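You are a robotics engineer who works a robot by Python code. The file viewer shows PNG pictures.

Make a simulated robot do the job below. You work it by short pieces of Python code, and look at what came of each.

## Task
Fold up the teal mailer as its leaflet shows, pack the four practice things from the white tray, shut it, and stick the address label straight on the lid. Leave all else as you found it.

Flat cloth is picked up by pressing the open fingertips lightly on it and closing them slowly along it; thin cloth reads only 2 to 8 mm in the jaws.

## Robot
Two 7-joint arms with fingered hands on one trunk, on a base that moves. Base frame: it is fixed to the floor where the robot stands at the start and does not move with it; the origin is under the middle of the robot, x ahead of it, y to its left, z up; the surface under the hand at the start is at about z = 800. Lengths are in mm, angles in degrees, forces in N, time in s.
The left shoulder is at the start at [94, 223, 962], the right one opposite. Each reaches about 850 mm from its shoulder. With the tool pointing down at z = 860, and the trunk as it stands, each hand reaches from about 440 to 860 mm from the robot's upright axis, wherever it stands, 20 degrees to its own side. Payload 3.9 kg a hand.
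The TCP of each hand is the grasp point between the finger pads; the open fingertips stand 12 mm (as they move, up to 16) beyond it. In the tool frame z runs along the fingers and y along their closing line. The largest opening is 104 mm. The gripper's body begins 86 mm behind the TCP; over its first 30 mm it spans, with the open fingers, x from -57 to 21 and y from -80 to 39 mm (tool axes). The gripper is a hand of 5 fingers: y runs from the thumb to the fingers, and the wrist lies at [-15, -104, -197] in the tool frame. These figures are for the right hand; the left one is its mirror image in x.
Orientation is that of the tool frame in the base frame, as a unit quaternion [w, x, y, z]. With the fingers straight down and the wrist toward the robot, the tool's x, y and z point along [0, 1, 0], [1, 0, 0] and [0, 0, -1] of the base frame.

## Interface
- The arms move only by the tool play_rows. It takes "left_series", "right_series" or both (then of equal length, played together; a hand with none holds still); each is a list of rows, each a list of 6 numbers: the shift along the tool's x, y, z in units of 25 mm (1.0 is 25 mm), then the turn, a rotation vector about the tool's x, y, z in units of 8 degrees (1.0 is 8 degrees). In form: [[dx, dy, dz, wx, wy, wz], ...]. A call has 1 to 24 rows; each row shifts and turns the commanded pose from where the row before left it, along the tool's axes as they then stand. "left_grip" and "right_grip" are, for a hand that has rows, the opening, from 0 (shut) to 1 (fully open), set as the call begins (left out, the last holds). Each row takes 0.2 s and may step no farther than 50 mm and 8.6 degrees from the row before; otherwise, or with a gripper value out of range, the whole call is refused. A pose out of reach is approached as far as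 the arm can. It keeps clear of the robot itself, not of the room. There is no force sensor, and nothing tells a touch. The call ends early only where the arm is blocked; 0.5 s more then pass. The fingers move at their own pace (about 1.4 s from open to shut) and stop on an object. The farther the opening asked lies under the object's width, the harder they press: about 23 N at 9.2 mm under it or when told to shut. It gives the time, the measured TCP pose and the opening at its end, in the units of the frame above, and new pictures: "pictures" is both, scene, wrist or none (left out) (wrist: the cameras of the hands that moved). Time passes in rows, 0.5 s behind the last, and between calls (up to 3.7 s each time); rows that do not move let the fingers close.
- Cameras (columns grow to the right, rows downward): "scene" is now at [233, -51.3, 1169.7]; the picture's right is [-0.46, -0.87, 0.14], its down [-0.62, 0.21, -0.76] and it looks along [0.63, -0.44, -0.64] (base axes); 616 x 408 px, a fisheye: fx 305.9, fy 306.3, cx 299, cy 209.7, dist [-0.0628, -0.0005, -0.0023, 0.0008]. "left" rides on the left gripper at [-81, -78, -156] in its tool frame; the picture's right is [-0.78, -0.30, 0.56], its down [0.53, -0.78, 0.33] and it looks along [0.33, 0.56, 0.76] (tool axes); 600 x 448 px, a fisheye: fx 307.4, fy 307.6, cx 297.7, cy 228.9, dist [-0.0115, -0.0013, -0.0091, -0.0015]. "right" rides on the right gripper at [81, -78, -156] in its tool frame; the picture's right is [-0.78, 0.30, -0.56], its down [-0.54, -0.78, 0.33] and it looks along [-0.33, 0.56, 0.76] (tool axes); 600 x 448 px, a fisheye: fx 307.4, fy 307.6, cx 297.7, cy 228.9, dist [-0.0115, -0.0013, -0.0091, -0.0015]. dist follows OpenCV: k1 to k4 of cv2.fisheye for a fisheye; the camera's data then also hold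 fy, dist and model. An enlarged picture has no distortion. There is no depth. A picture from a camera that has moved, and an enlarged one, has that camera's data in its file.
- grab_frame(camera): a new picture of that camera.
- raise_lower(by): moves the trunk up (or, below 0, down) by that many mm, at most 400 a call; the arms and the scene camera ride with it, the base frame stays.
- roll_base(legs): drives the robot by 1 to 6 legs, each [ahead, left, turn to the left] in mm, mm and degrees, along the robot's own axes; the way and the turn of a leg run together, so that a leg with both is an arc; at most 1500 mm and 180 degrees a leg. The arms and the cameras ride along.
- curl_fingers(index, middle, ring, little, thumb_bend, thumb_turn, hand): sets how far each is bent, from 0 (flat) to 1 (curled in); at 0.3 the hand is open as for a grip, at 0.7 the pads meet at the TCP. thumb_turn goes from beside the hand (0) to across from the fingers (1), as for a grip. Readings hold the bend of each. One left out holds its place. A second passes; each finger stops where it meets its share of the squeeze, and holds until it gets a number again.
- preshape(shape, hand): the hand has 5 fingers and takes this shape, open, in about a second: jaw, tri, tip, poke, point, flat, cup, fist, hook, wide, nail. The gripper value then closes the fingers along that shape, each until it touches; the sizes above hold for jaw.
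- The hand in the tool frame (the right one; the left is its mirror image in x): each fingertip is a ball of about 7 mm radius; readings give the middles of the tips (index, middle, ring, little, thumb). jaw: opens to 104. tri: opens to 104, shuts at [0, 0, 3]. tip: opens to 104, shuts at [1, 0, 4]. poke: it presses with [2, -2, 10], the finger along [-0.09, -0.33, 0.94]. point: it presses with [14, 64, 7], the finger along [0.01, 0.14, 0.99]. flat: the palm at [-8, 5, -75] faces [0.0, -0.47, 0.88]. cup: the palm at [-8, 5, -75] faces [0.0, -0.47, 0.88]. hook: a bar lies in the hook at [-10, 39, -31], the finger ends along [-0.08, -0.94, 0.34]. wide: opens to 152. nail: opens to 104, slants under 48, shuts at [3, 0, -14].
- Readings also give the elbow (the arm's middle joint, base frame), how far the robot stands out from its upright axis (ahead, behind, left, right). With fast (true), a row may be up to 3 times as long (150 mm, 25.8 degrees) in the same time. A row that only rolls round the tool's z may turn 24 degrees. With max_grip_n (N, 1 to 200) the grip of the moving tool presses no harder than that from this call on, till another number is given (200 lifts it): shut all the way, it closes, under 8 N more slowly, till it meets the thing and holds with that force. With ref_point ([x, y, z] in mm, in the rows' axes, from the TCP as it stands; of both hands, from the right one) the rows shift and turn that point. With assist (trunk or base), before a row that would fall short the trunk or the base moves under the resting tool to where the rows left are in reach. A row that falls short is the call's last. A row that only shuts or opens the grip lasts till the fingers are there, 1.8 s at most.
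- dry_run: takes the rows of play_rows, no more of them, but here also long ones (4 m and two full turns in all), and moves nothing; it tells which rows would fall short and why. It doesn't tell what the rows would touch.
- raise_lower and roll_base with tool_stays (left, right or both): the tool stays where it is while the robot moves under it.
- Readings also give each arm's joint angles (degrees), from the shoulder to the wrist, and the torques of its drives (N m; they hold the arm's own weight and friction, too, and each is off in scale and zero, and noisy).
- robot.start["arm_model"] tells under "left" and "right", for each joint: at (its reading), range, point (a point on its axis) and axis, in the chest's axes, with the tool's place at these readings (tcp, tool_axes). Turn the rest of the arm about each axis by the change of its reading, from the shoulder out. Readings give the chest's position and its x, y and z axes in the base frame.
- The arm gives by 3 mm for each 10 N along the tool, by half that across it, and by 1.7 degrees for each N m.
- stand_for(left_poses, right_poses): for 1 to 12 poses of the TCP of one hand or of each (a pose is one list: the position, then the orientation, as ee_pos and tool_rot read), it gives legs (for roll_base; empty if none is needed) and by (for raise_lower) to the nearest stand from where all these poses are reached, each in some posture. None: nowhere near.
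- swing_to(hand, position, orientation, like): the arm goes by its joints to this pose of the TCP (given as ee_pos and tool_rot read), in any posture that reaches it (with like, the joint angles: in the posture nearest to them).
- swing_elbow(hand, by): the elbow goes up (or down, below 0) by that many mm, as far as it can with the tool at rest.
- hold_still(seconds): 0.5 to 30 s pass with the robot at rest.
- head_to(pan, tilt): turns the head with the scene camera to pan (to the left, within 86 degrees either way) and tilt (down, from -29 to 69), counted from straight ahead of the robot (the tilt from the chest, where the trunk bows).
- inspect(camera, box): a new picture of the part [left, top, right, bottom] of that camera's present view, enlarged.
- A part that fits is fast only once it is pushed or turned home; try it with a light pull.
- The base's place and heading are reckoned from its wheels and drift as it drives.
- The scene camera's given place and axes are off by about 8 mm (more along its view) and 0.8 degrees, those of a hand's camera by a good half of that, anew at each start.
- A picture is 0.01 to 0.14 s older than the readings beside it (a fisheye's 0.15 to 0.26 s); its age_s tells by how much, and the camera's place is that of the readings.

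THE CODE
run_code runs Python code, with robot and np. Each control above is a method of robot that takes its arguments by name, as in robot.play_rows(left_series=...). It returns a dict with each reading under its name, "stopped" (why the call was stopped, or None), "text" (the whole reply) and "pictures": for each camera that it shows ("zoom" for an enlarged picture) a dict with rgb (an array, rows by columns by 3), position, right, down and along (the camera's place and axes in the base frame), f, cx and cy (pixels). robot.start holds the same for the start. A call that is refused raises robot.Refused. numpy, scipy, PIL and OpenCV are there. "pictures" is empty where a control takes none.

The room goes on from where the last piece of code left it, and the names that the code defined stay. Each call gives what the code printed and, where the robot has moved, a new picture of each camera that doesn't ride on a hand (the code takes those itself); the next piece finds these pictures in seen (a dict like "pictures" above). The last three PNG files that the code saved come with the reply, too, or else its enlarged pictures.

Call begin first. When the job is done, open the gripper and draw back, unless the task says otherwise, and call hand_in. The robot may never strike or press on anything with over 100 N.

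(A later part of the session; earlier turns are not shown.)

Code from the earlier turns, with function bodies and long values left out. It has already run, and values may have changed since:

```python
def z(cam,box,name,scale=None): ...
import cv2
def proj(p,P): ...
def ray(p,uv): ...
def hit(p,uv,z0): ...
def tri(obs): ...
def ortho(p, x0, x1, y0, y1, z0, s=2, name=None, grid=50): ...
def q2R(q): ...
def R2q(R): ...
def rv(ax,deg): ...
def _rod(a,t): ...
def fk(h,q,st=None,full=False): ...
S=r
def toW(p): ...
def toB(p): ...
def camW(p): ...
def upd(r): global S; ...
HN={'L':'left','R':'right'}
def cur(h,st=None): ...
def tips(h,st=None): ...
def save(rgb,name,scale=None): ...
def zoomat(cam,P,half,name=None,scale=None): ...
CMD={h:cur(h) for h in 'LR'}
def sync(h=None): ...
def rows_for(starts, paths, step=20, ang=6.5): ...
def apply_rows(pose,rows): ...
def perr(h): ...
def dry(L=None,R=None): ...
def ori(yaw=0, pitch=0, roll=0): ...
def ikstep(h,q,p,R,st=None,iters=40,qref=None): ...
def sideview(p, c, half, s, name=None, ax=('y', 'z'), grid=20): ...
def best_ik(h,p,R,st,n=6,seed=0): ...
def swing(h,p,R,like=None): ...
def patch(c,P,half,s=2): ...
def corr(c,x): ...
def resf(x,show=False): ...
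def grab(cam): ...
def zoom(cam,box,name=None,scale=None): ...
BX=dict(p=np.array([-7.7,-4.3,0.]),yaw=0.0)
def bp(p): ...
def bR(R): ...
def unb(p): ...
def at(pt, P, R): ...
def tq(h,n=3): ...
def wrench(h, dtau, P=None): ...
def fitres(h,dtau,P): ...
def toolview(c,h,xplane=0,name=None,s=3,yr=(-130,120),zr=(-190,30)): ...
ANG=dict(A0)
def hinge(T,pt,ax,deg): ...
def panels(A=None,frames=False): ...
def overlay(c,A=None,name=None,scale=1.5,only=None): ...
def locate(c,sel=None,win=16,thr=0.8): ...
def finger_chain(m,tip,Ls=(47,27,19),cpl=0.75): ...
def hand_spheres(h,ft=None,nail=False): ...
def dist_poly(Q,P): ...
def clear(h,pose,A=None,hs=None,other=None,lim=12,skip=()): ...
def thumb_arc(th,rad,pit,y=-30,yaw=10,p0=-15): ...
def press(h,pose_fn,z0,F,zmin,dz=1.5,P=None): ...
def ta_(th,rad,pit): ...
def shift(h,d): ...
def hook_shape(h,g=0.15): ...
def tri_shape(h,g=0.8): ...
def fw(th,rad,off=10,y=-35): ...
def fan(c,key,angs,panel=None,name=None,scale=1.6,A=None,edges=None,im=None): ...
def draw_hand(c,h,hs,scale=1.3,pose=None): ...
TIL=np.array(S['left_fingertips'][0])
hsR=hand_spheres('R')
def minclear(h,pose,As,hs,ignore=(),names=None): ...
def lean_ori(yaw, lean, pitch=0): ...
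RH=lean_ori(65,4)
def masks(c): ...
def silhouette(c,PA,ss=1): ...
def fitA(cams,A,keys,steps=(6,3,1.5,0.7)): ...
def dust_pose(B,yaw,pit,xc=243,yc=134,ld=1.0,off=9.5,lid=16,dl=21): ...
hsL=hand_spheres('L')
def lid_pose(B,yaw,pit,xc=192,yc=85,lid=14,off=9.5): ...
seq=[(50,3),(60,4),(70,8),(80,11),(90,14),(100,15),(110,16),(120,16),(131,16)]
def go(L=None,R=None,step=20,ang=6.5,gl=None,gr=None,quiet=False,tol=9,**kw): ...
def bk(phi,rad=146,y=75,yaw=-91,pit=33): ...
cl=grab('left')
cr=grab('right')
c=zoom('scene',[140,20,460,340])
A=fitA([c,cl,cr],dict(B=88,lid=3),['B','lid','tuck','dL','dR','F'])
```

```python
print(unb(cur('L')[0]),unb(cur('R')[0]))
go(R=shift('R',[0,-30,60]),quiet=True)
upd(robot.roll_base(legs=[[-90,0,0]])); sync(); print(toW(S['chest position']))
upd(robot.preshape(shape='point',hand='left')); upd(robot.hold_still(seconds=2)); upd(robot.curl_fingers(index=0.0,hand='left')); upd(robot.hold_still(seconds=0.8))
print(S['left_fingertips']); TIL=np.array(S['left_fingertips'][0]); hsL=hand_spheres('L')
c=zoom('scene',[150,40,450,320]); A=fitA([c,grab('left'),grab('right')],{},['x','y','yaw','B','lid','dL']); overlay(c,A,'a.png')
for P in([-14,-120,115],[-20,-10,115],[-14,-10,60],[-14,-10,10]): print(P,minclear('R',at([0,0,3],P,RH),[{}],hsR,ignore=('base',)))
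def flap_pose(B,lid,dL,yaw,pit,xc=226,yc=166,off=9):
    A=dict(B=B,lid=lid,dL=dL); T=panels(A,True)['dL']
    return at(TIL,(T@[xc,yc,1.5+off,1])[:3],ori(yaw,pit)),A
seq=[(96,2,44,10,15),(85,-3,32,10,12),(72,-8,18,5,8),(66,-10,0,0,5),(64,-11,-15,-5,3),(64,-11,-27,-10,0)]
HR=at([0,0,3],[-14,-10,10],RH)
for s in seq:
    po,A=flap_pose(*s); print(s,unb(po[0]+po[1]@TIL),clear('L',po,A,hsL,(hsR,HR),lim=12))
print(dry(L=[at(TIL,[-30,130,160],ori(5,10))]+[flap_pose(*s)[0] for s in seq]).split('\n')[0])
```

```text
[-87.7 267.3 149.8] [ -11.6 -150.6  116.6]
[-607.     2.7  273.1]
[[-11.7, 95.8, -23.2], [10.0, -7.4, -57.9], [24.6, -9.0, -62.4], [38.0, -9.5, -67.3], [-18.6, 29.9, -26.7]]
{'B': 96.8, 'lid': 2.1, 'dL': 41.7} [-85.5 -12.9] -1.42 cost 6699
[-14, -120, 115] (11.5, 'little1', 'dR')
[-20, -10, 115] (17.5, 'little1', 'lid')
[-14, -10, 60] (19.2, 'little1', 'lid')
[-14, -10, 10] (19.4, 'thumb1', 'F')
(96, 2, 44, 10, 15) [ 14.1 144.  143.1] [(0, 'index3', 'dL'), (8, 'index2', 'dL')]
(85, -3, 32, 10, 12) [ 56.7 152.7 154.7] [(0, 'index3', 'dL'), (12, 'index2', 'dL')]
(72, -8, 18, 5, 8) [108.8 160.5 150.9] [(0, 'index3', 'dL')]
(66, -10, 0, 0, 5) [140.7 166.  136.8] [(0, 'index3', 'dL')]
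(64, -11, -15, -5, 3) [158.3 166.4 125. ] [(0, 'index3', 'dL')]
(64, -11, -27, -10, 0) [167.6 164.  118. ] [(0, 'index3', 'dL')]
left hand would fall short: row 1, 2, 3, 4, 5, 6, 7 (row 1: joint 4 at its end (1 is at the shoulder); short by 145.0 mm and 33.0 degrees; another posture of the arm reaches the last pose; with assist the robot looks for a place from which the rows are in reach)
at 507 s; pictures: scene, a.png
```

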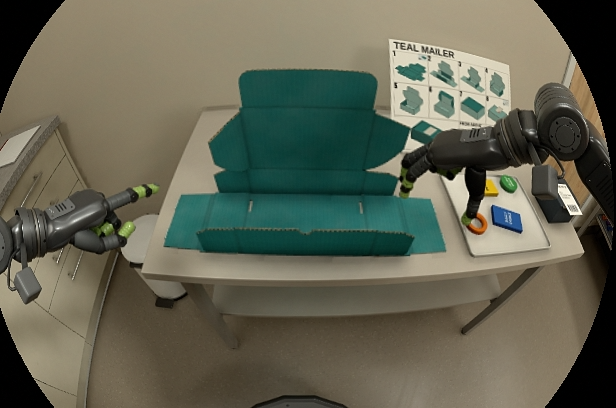

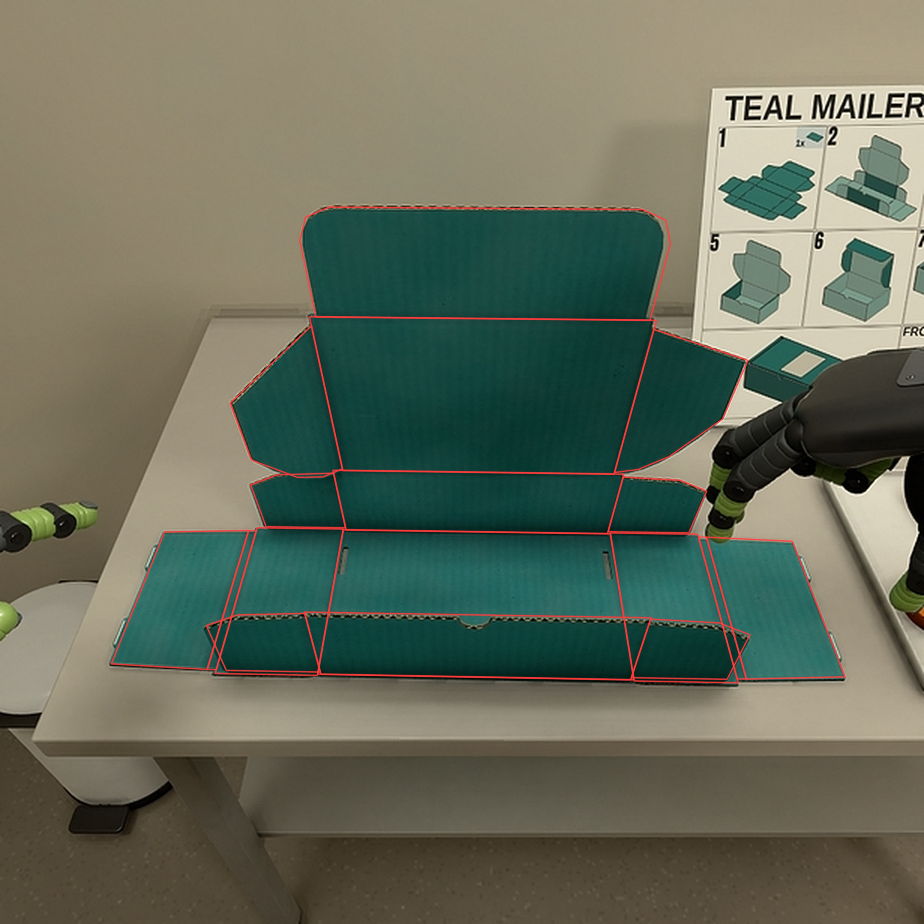

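```python
ANG.update(B=96.5,lid=2,dL=43)
pre=[at(TIL,[-10,260,180],ori(-35,12)),at(TIL,[-15,200,165],ori(-20,8)),at(TIL,[-12,138,150],ori(-5,8))]
seq=[(96,2,44,-3,8),(85,-3,32,0,8),(72,-8,18,0,6),(66,-10,0,0,4),(64,-11,-15,-5,2),(64,-11,-27,-10,0)]
print(dry(L=pre+[flap_pose(*s)[0] for s in seq]).split('\n')[0])
for po in pre: print(clear('L',po,None,hsL,(hsR,HR),lim=15))
for s in seq[:2]:
    po,A=flap_pose(*s); print(s,clear('L',po,A,hsL,(hsR,HR),lim=15))
go(R=[at([0,0,3],[-25,-130,125],RH),at([0,0,3],[-22,-10,115],RH),at([0,0,3],[-14,-10,60],RH),at([0,0,3],[-14,-10,30],RH)])
zr,tr0=press('R',lambda z_:at([0,0,3],[-14,-10,z_],RH),15,20,-5,dz=2.5)
```

```text
every row is in reach
[]
[]
[]
(96, 2, 44, -3, 8) [(0, 'index3', 'dL'), (5, 'index2', 'dL')]
(85, -3, 32, 0, 8) [(0, 'index3', 'dL'), (10, 'index2', 'dL')]
R at [-99.  -22.6  32.7] err [ 0.9 -0.1 -0.3] [-0.1 -0.   0. ] q [ 94.  33. -91. 100.  80. -51.   4.] gap 83.6
R at [-99.4 -21.   14.3] err [ 0.5  1.5 11.3] [ 0.6 -0.5 -0.1] q [ 92.  33. -92.  99.  77. -48.   4.] gap 83.1
R at [-99.6 -21.4  14.2] err [ 0.3  1.1 13.7] [ 0.6 -0.6 -0.1] q [ 92.  34. -92.  99.  77. -48.   4.] gap 81.5
R at [-99.5 -21.2  14.2] err [ 0.4  1.3 16.2] [ 0.6 -0.6 -0.1] q [ 92.  33. -92.  99.  77. -48.   4.] gap 83.8
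R pressed at -5.0 F [-0.8 -2.2 20.8] tips [[-2.0, 38.4, 9.5], [15.7, 32.3, 11.6], [-35.3, -54.7, 10.9]]
at 518 s; pictures: scene
```

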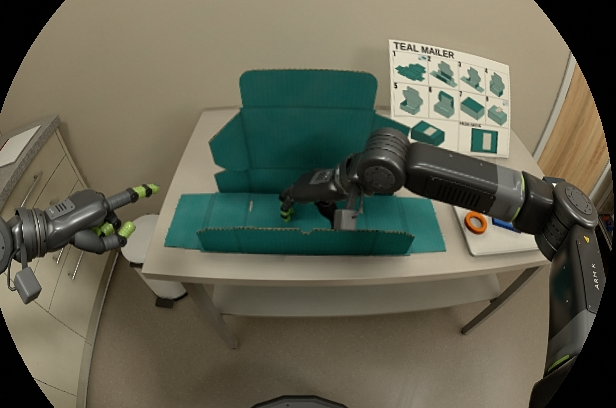

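```python
go(R=at([0,0,3],[-14,-10,0],RH),step=3,quiet=True,tol=20)
go(L=pre)
for s in seq[:4]:
    po,A=flap_pose(*s); go(L=po,step=8,quiet=True); print(s,unb(tips('L')[0]),S['left_fingertips'][0])
c=zoom('scene',[150,40,450,320]); cl=grab('left'); A=fitA([c,cl,grab('right')],A,['B','lid','tuck','dL'])
save(np.hstack([cv2.resize(overlay(cl,A,scale=1),(1237,924))[:,100:1000],overlay(c,A)]),'a.png')
```

```text
L at [-185.6  147.4  115.7] err [-1.8  0.3  2. ] [-0.  -0.4  0. ] q [ 75.  48. -58. 139.  45. -97.  68.] gap 51.3
(96, 2, 44, -3, 8) [ 14.6 143.2 143.3] [-11.7, 95.8, -23.2]
(85, -3, 32, 0, 8) [ 57.7 151.5 156.5] [-12.3, 96.5, -25.0]
(72, -8, 18, 0, 6) [108.9 158.8 152. ] [-13.7, 94.6, -22.9]
(66, -10, 0, 0, 4) [146.2 164.6 144.7] [-11.9, 102.0, -30.8]
{'B': 57.0, 'lid': -5.2, 'tuck': -9.8, 'dL': 19.5} [-85.5 -12.9] -1.42 cost 14677
at 531 s; pictures: scene, a.png
```

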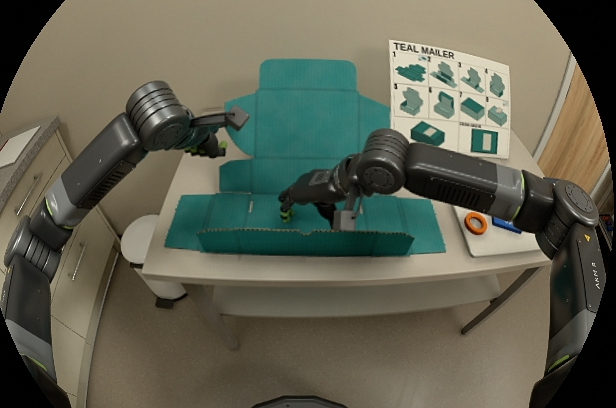

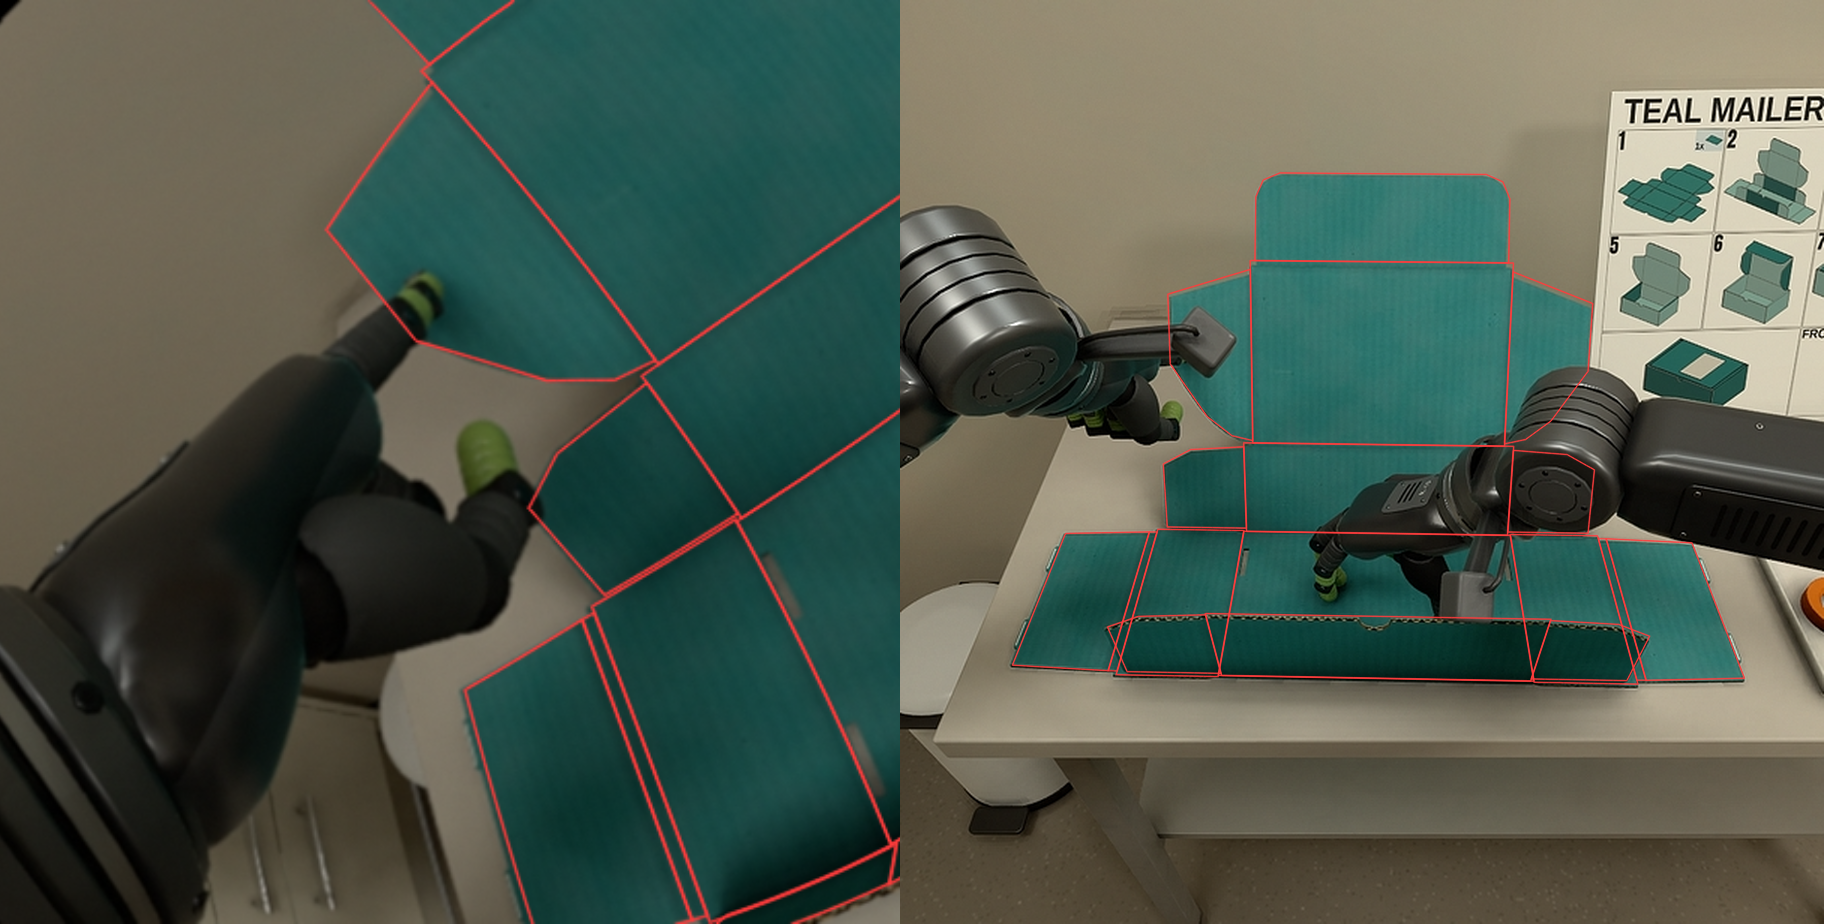

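```python
go(L=[flap_pose(*s)[0] for s in seq[:3][::-1]]+[pre[2]],step=8)
c=zoom('scene',[150,40,450,320]); cl=grab('left'); A=fitA([c,cl,grab('right')],dict(B=85,lid=0,dL=35),['B','lid','tuck','dL'])
save(np.hstack([cv2.resize(overlay(cl,A,scale=1),(1237,924))[:,100:1000],overlay(c,A)]),'a.png')
```

```text
L at [-183.6  146.9  113.7] err [ 0.2 -0.2  0. ] [ 0.2 -0.2 -0.1] q [ 76.  48. -58. 139.  46. -98.  68.] gap 50.8
{'B': 70.0, 'lid': -17.4, 'tuck': 4.3, 'dL': 31.2} [-85.5 -12.9] -1.42 cost 8340
at 536 s; pictures: scene, a.png
```

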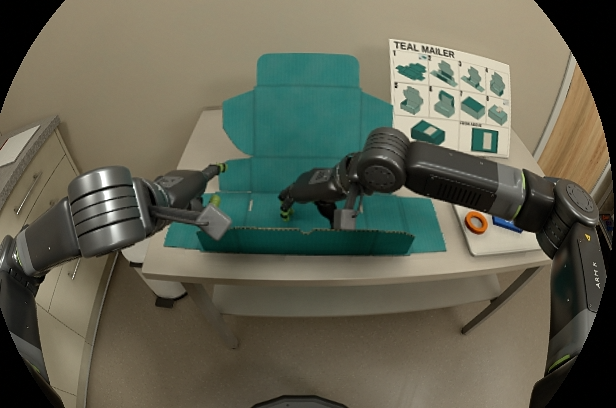

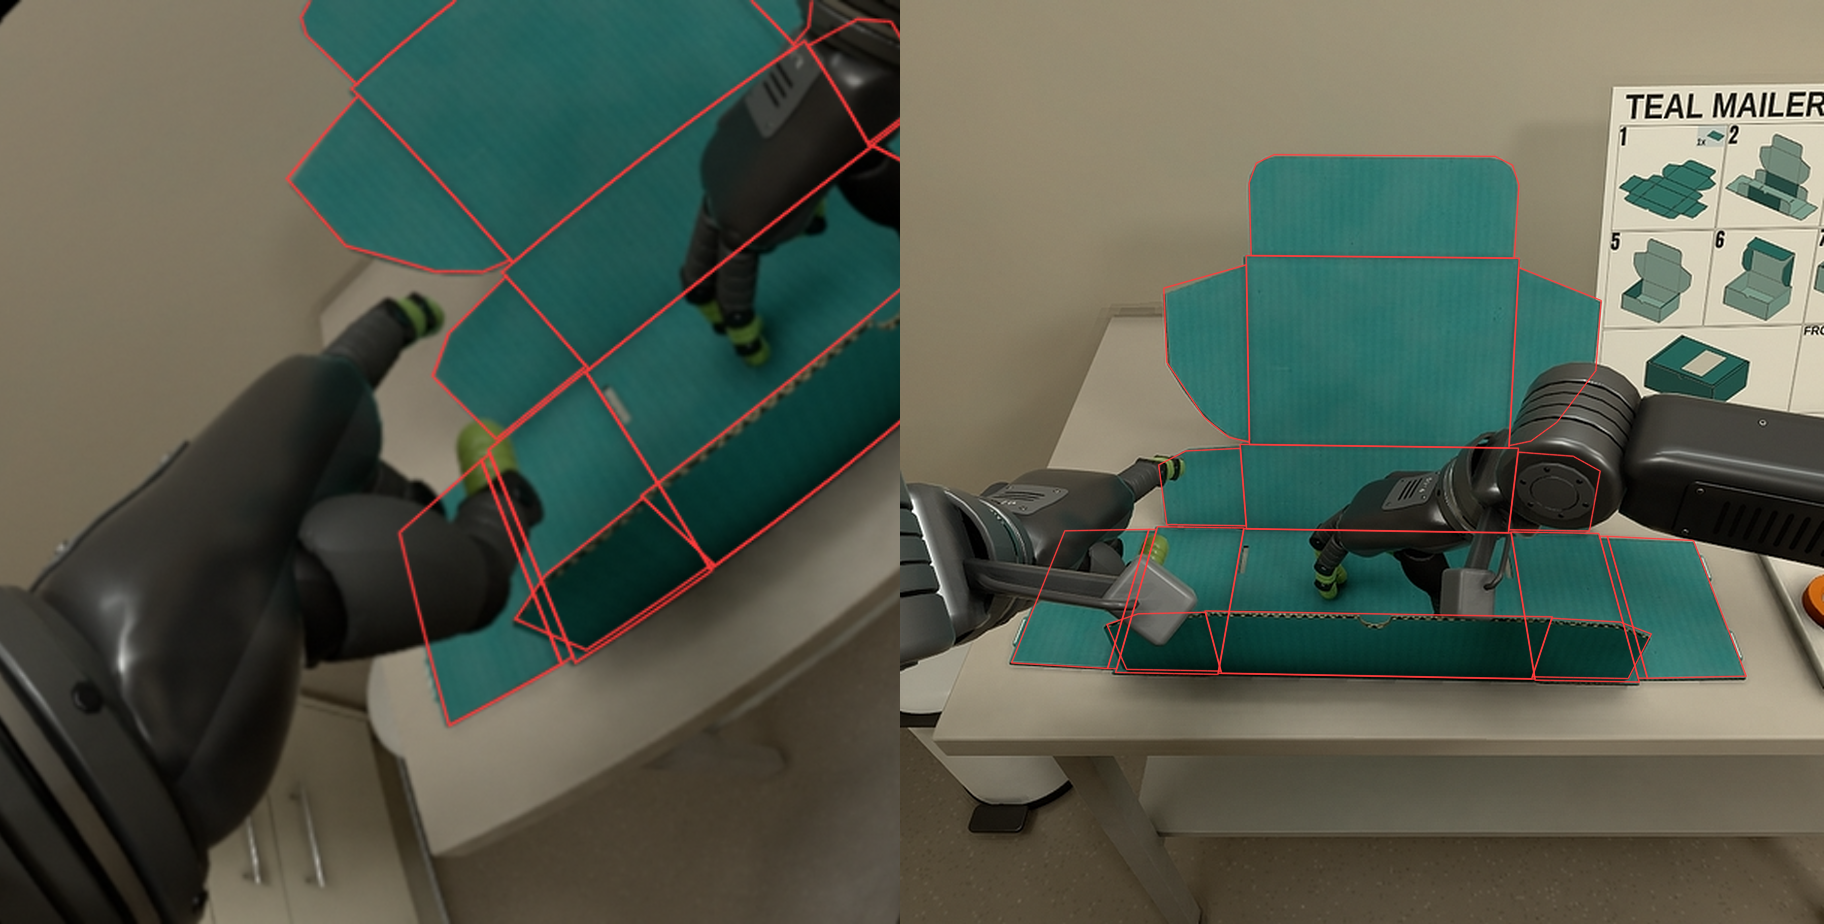

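```python
seq2=[(68,-15,31,0,6),(60,-18,20,0,2),(54,-20,8,0,-3),(50,-22,-5,0,-8)]
for s in seq2:
    po,A=flap_pose(*s,yc=168); print(s,unb(po[0]+po[1]@TIL),clear('L',po,A,hsL,(hsR,HR),lim=12))
print(dry(L=[flap_pose(*s,yc=168)[0] for s in seq2]).split('\n')[0])
go(L=at(TIL,[90,158,150],ori(0,6)))
for s in seq2:
    po,A=flap_pose(*s,yc=168); go(L=po,step=8,quiet=True); print(s,unb(tips('L')[0]),S['left_fingertips'][0])
c=zoom('scene',[150,40,450,320]); cl=grab('left'); A=fitA([c,cl,grab('right')],A,['B','lid','dL'])
save(np.hstack([cv2.resize(overlay(cl,A,scale=1),(1237,924))[:,100:1000],overlay(c,A)]),'a.png')
```

```text
(68, -15, 31, 0, 6) [118.6 155.1 153.3] [(0, 'index3', 'dL')]
(60, -18, 20, 0, 2) [149.5 161.4 137.9] [(0, 'index3', 'dL')]
(54, -20, 8, 0, -3) [171.8 166.2 118.8] [(0, 'index3', 'dL')]
(50, -22, -5, 0, -8) [187.6 168.6  98.5] [(0, 'index3', 'dL')]
every row is in reach
L at [-83.2 155.6 116.9] err [ 0.9 -1.2 -0. ] [0.  0.1 0.2] q [ 79.  42. -60. 117.  45. -92.  60.] gap 50.8
(68, -15, 31, 0, 6) [120.4 154.8 155.2] [-12.9, 96.0, -24.8]
(60, -18, 20, 0, 2) [155.4 161.1 150.3] [-12.3, 102.2, -33.4]
(54, -20, 8, 0, -3) [176.9 167.  124. ] [-10.9, 100.1, -28.5]
(50, -22, -5, 0, -8) [187.5 169.2 100. ] [-10.2, 95.7, -24.3]
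{'B': 29.0, 'lid': -5.2, 'dL': 19.7} [-85.5 -12.9] -1.42 cost 19191
at 543 s; pictures: scene, a.png
```

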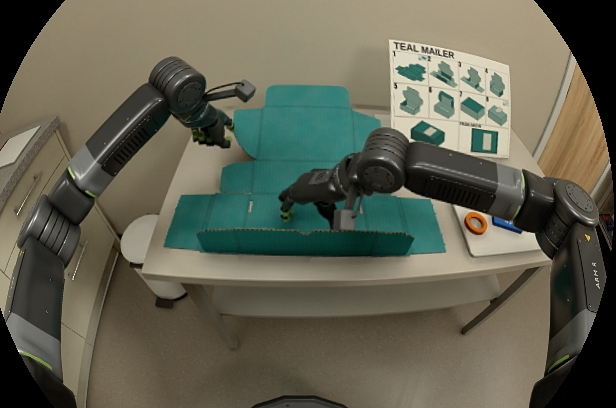

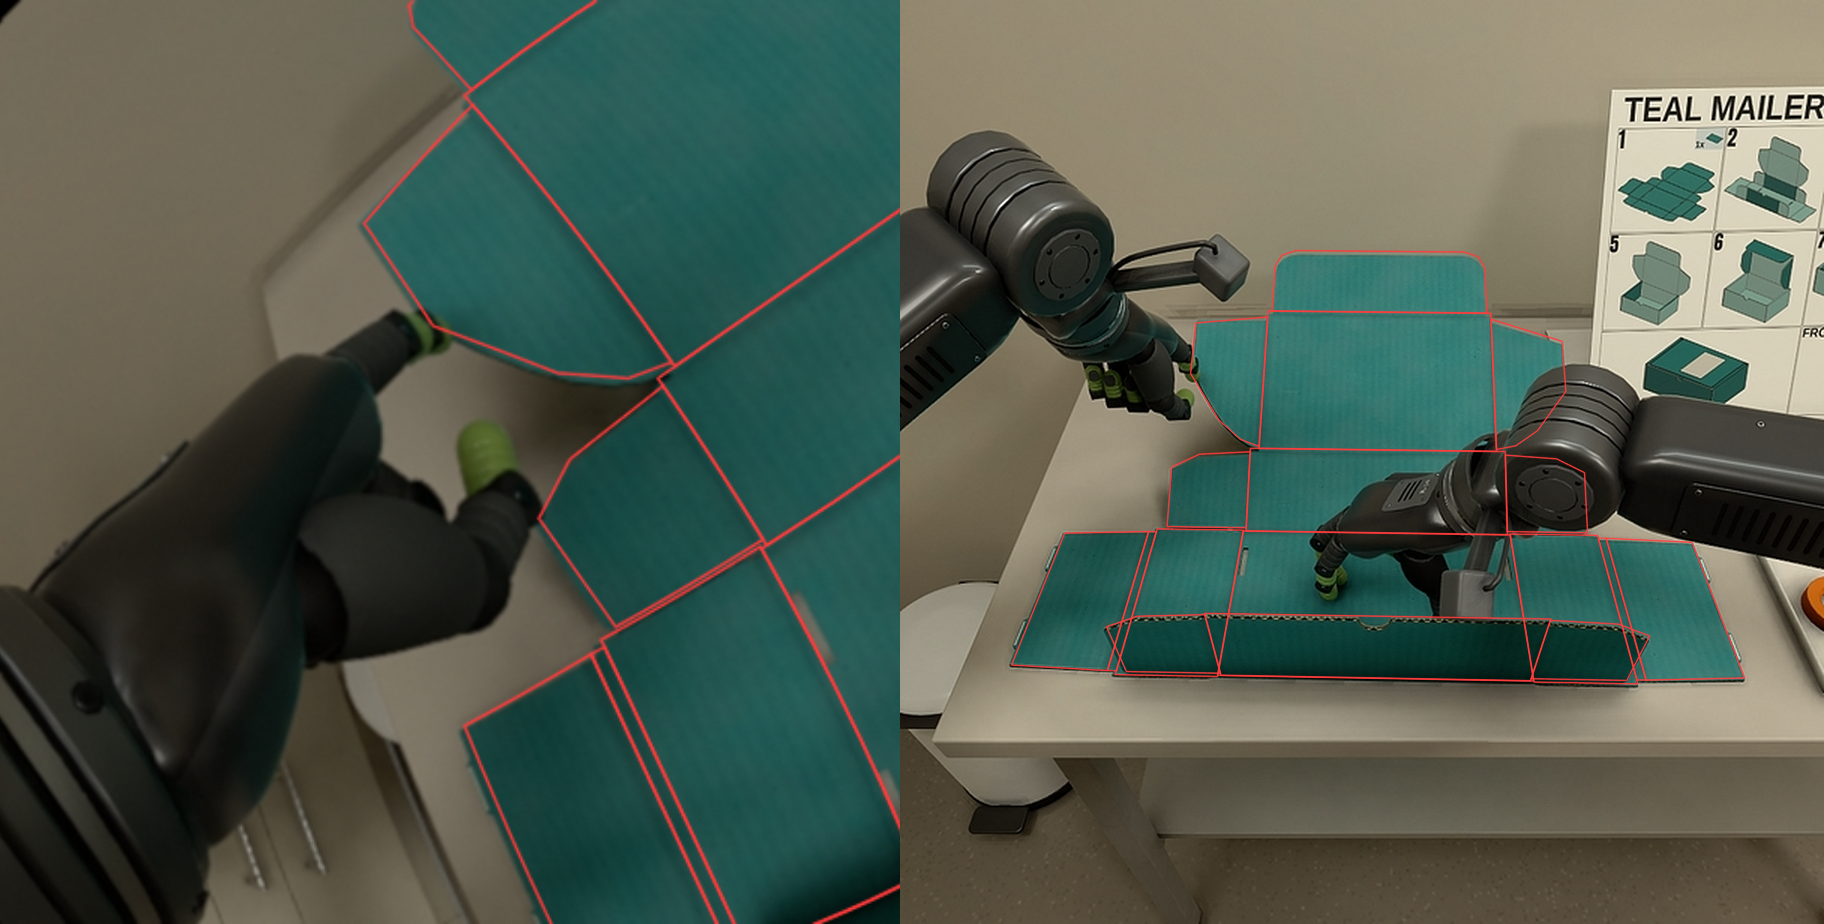

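```python
go(L=[at(TIL,[160,172,130],ori(0,0)),at(TIL,[120,220,190],ori(-20,10))],R=[shift('R',[0,0,30]),at([0,0,3],[-10,-30,130],RH),at([0,0,3],[-40,-150,150],RH)])
go(L=at(TIL,[60,260,200],ori(-60,20)))
upd(robot.roll_base(legs=[[105,0,0]])); sync(); print(toW(S['chest position']))
upd(robot.preshape(shape='flat',hand='left')); upd(robot.hold_still(seconds=2)); upd(robot.curl_fingers(thumb_bend=0.1,thumb_turn=0.0,hand='left')); upd(robot.hold_still(seconds=1))
print(S['left_fingertips']); TIL=np.array(S['left_fingertips'][0]); hsL=hand_spheres('L')
c=zoom('scene',[140,100,460,340]); locate(c,sel=lambda P:P[0]<100 and P[0]>-75); cl=grab('left'); cr=grab('right')
A=fitA([c,cl,cr],dict(B=35,lid=-3,dL=25),['B','lid','dL','x','y','yaw'])
save(np.hstack([cv2.resize(overlay(cl,A,scale=1),(1237,924))[:,200:1100],overlay(c,A)]),'a.png')
```

```text
L at [-41.3 246.5 150.5] err [-1.4 -1.4 -0. ] [ 0.2 -0.   0. ] q [ 77.  56. -52. 104.  66. -69.  22.] gap 51.2
R at [-128.5 -162.7  153.8] err [ 0.9 -0.9  0.8] [-0.1  0.1  0.1] q [103.  56. -81. 108. 100. -64. -12.] gap 83.4
L at [-49.1 323.2 147. ] err [-1.1 -0.   1.6] [-0.  -0.4 -0.1] q [ 69.  58. -38.  77. 113. -74. -52.] gap 51.2
[-503.2    1.2  276.1]
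[[-12.0, 95.5, -24.6], [10.9, 106.5, -19.3], [33.6, 98.2, -23.8], [54.1, 75.6, -37.4], [-107.8, -40.6, -86.3]]
box [-84.9 -11.1  -1.5] n 4 res 0.46
{'B': -13.0, 'lid': 14.1, 'dL': 25.0} [-66.9 -15.6] -1.53 cost 36062
at 556 s; pictures: scene, a.png
```

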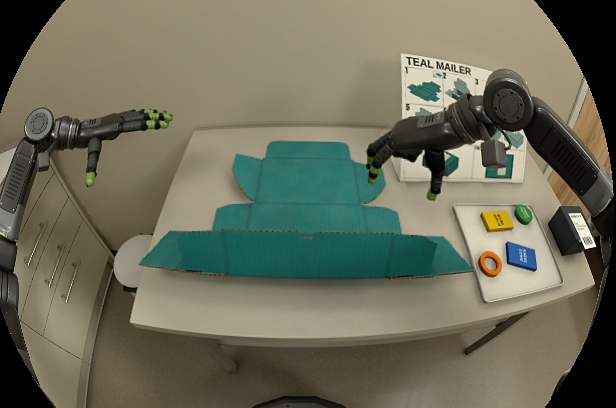

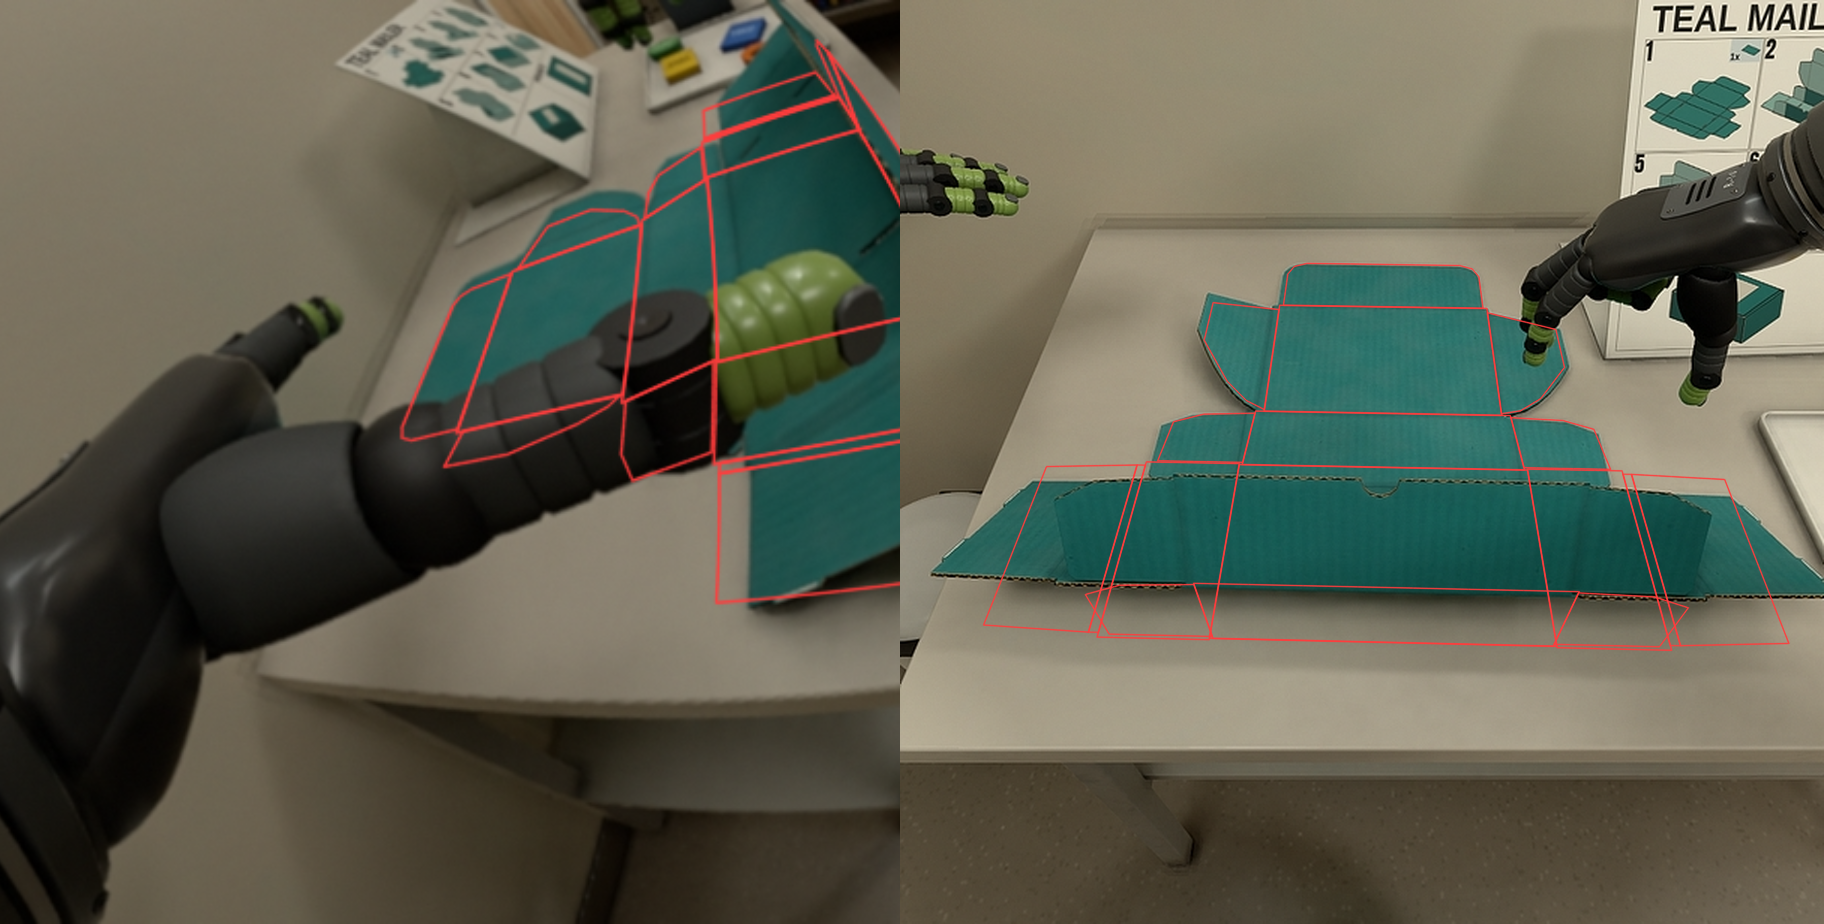

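```python
BX['p']=np.array([-85.5,-12.5,0]); BX['yaw']=-1.45
go(R=[at([0,0,3],[-10,-245,160],ori(35)),at([0,0,3],[-5,-240,110],ori(20))])
go(R=at([0,0,3],[-5,-240,25],ori(20)),step=8)
go(R=at([0,0,3],[-5,-240,7],ori(20)),step=4)
c=zoom('scene',[140,100,460,340]); locate(c,sel=lambda P:P[0]<100 and P[0]>-75); cl=grab('left'); cr=grab('right')
A=fitA([c,cl,cr],dict(B=32,lid=-3,dL=25),['B','lid','dL','x','y','yaw'])
save(np.hstack([cv2.resize(overlay(cr,A,scale=1),(1237,924))[:,100:1000],overlay(c,A)]),'a.png')
```

```text
R at [ -97.3 -252.1  114. ] err [-0.8  0.2  1. ] [ 0.2 -0.2 -0.1] q [100.  78. -82. 134.  73. -67.  41.] gap 83.4
R at [ -96.1 -252.4   27.9] err [ 0.4 -0.1 -0.1] [-0.  -0.1 -0.1] q [ 95.  78. -96. 134.  57. -56.  47.] gap 83.4
R at [ -96.4 -252.3   14.9] err [0.2 0.  4.9] [ 0.1 -0.7 -0.1] q [ 93.  78. -96. 133.  53. -54.  48.] gap 83.0
box [-88.2 -10.7  -1.5] n 7 res 0.26
{'B': 32.7, 'lid': -5.5, 'dL': 33.3} [-86.7 -10.7] -1.45 cost 18732
at 562 s; pictures: scene, a.png
```

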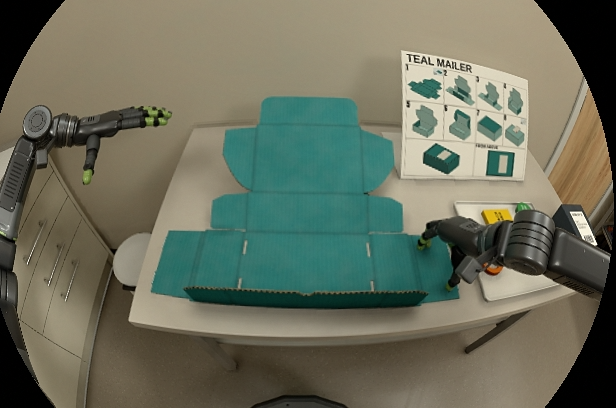

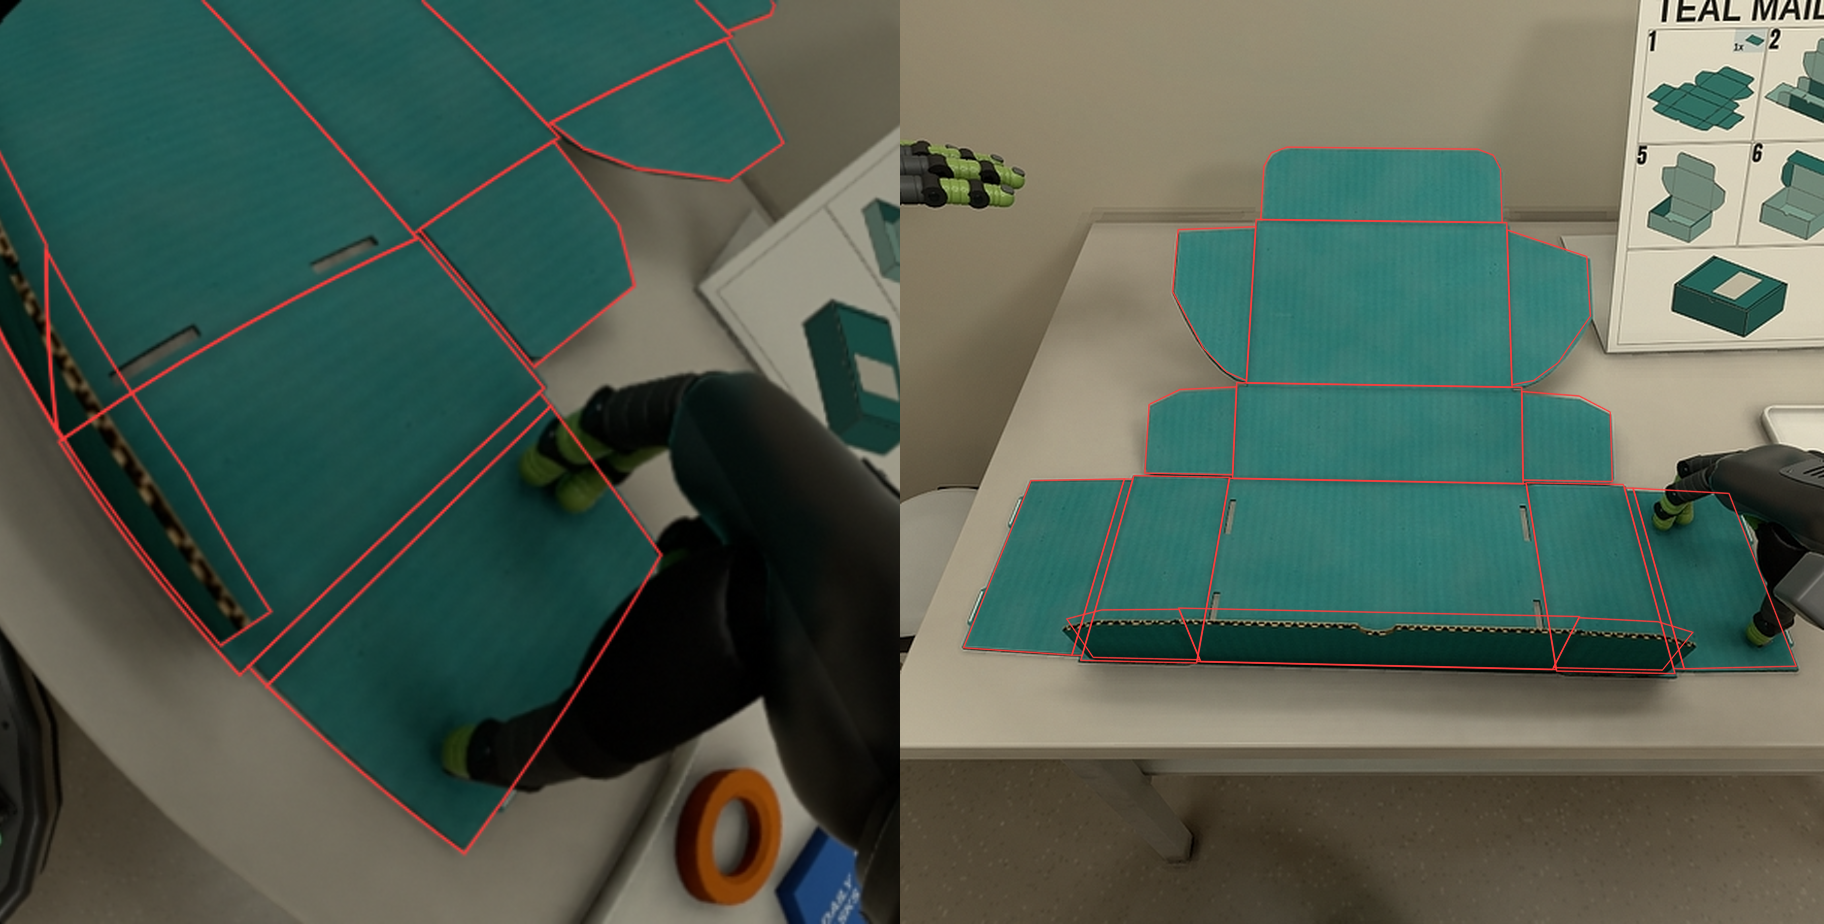

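```python
ANG.update(B=32,lid=-5,dL=32,F=84)
kw=dict(xc=198,yc=70)
pre=[at(TIL,[170,230,120],ori(-70,24)),at(TIL,[192,205,34],ori(-74,24)),at(TIL,[192,135,34],ori(-74,24)),at(TIL,[192,72,34],ori(-74,25))]
for po in pre: print(clear('L',po,None,hsL,lim=8))
seq=[(32,-2,-76,27),(38,2,-80,30),(46,5,-84,33),(55,6,-87,33),(65,6,-90,33),(75,6,-92,33),(85,6,-92,33),(96,6,-92,33)]
P_=[lid_pose(B,y,p,lid=l,**kw) for B,l,y,p in seq]
print(dry(L=pre+[p[0] for p in P_]).split('\n')[0])
go(L=pre[:2]); go(L=pre[2:],step=10)
go(L=lid_pose(30,-76,27,lid=-4,**kw)[0],step=5)
go(R=[shift('R',[0,0,15]),at([0,0,3],[5,-240,110],ori(35))],step=10)
c=zoom('scene',[140,100,460,340]); overlay(c,None,'a.png')
```

```text
[]
[]
[]
[(-5, 'index1', 'dL'), (-5, 'index1', 'lid'), (-5, 'index2', 'dL'), (-5, 'index2', 'lid'), (4, 'thumb1', 'eBL'), (6, 'thumb2', 'eBL')]
every row is in reach
L at [104.  267.1 -27. ] err [ 1.4 -0.1  0.3] [-0.1 -0.2  0.1] q [ 65.  35. -40.  42. 112. -80. -87.] gap 165.7
L at [100.4 133.3 -27.7] err [0.8 0.2 1. ] [ 0.   0.3 -0. ] q [ 61.  30. -44.  60. 108. -65. -72.] gap 165.8
L at [ 98.6 129.  -15.5] err [ 0.7 -0.3 -1.1] [ 0.2 -0.3  0.1] q [ 62.  30. -45.  60. 111. -66. -74.] gap 165.8
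R at [ -88.6 -251.1  113.3] err [-0.8 -0.4  0.3] [0.3 0.1 0.2] q [102.  78. -86. 128.  84. -60.  19.] gap 83.9
at 572 s; pictures: scene, a.png
```

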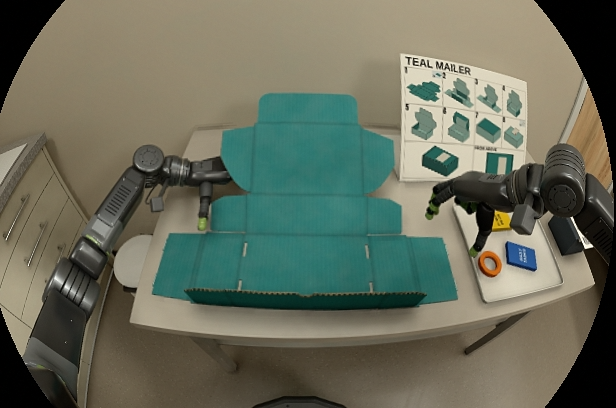

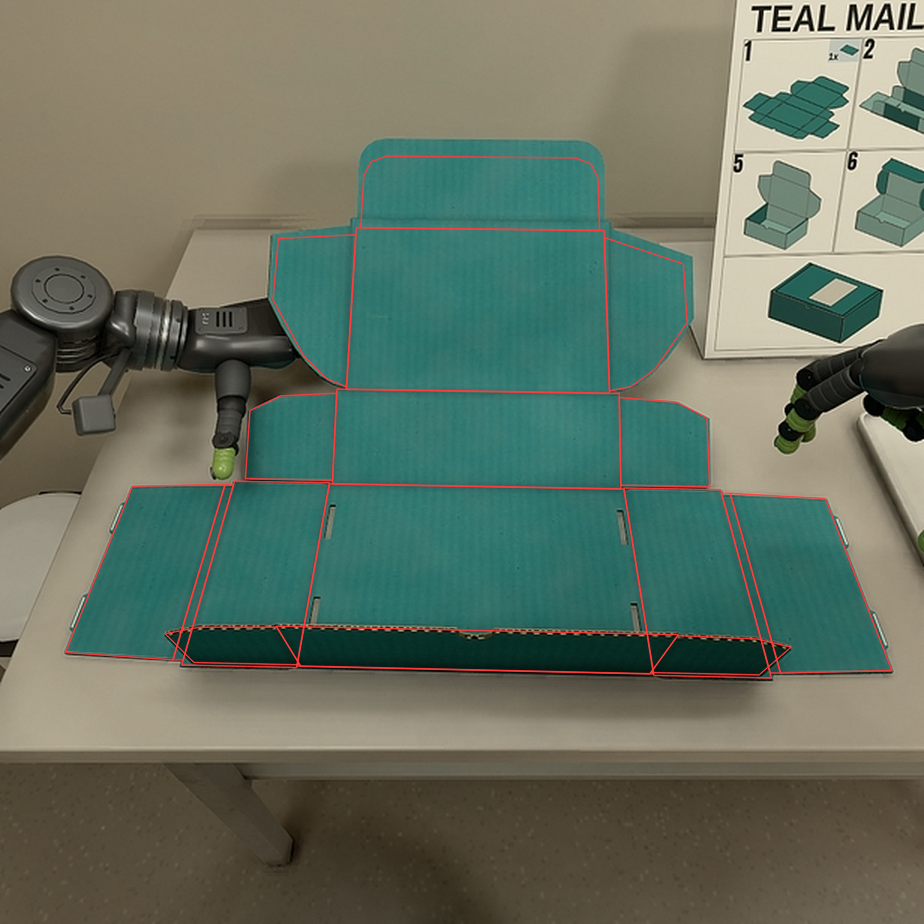

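```python
go(R=[at([0,0,3],[-5,-120,115],RH),at([0,0,3],[-12,0,100],RH),at([0,0,3],[-12,0,25],RH)])
go(R=at([0,0,3],[-12,0,1],RH),step=4,tol=20)
go(L=[p[0] for p in P_],step=8)
go(L=[lid_pose(B,-90,33,lid=0,**kw)[0] for B in (88,78,68,58,52)],step=8)
go(R=[at([0,0,3],[-5,0,100],RH),at([0,0,3],[0,-238,100],ori(45)),at([0,0,3],[-5,-238,25],ori(20))])
go(R=at([0,0,3],[-5,-238,-3],ori(20)),step=4,tol=20)
c=zoom('scene',[140,20,460,340]); locate(c,sel=lambda P:P[0]<100 and P[0]>-75)
go(L=[bk(p,135,65) for p in (55,65,75,85,95,105,114,122)],step=8); upd(robot.hold_still(seconds=1))
cl=grab('left'); cr=grab('right'); c=zoom('scene',[140,20,460,340]); A=fitA([c,cl,cr],dict(B=122,lid=5),['B','lid','x','y','yaw'])
go(L=[bk(p,135,65) for p in (114,105,95,85,74)],step=8)
cl=grab('left'); cr=grab('right'); c=zoom('scene',[140,20,460,340]); A=fitA([c,cl,cr],dict(B=88,lid=0),['B','lid','dL','F'])
save(np.hstack([overlay(cl,A,scale=1.5),overlay(cr,A,scale=1.5)]),'a.png'); overlay(c,A,'b.png')
```

```text
R at [-100.    -9.2   27.8] err [-1.1  1.1 -0.2] [-0.1  0.1 -0.1] q [ 92.  37. -93. 122.  63. -55.  27.] gap 83.9
R at [-97.6  -8.2  12.8] err [1.2 2.1 8.8] [ 0.6 -0.4  0.1] q [ 91.  37. -94. 121.  61. -53.  28.] gap 81.2
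L at [  0.5 122.7  49.3] err [ 0.1 -0.7 -1.2] [0.3 0.2 0.1] q [ 57.  38. -40.  79. 120. -77. -72.] gap 166.2
L at [ 88.1 121.4  17. ] err [ 0.4 -0.2 -1.4] [-0.2  0.1 -0.2] q [ 68.  24. -42.  45. 116. -85. -86.] gap 165.8
R at [ -98.8 -249.    27. ] err [-1.1 -0.5 -1. ] [-0.  0.  0.] q [ 89.  78. -91. 134.  55. -57.  48.] gap 86.3
R at [ -96.5 -248.9   13.1] err [ 1.2 -0.4 13.1] [-0.1 -0.8  0.1] q [ 90.  77. -95. 133.  51. -55.  50.] gap 81.7
box [-92.5 -11.6   0.2] n 8 res 0.37
L at [-75.  119.9  44. ] err [-0.6 -0.   0.7] [0.1 0.1 0. ] q [ 45.  48. -38. 100. 121. -66. -66.] gap 166.6
{'B': 125.0, 'lid': 1.6} [-91.4 -11.2] -0.09 cost 19179
L at [ 36.1 118.7  58.8] err [-0.1 -1.4  0.2] [-0.  -0.3  0.1] q [ 61.  33. -40.  70. 118. -78. -72.] gap 165.4
{'B': 82.8, 'lid': 2.4, 'dL': 34.3, 'F': 90.8} [-91.4 -11.2] -0.09 cost 20788
at 604 s; pictures: scene, a.png, b.png
```

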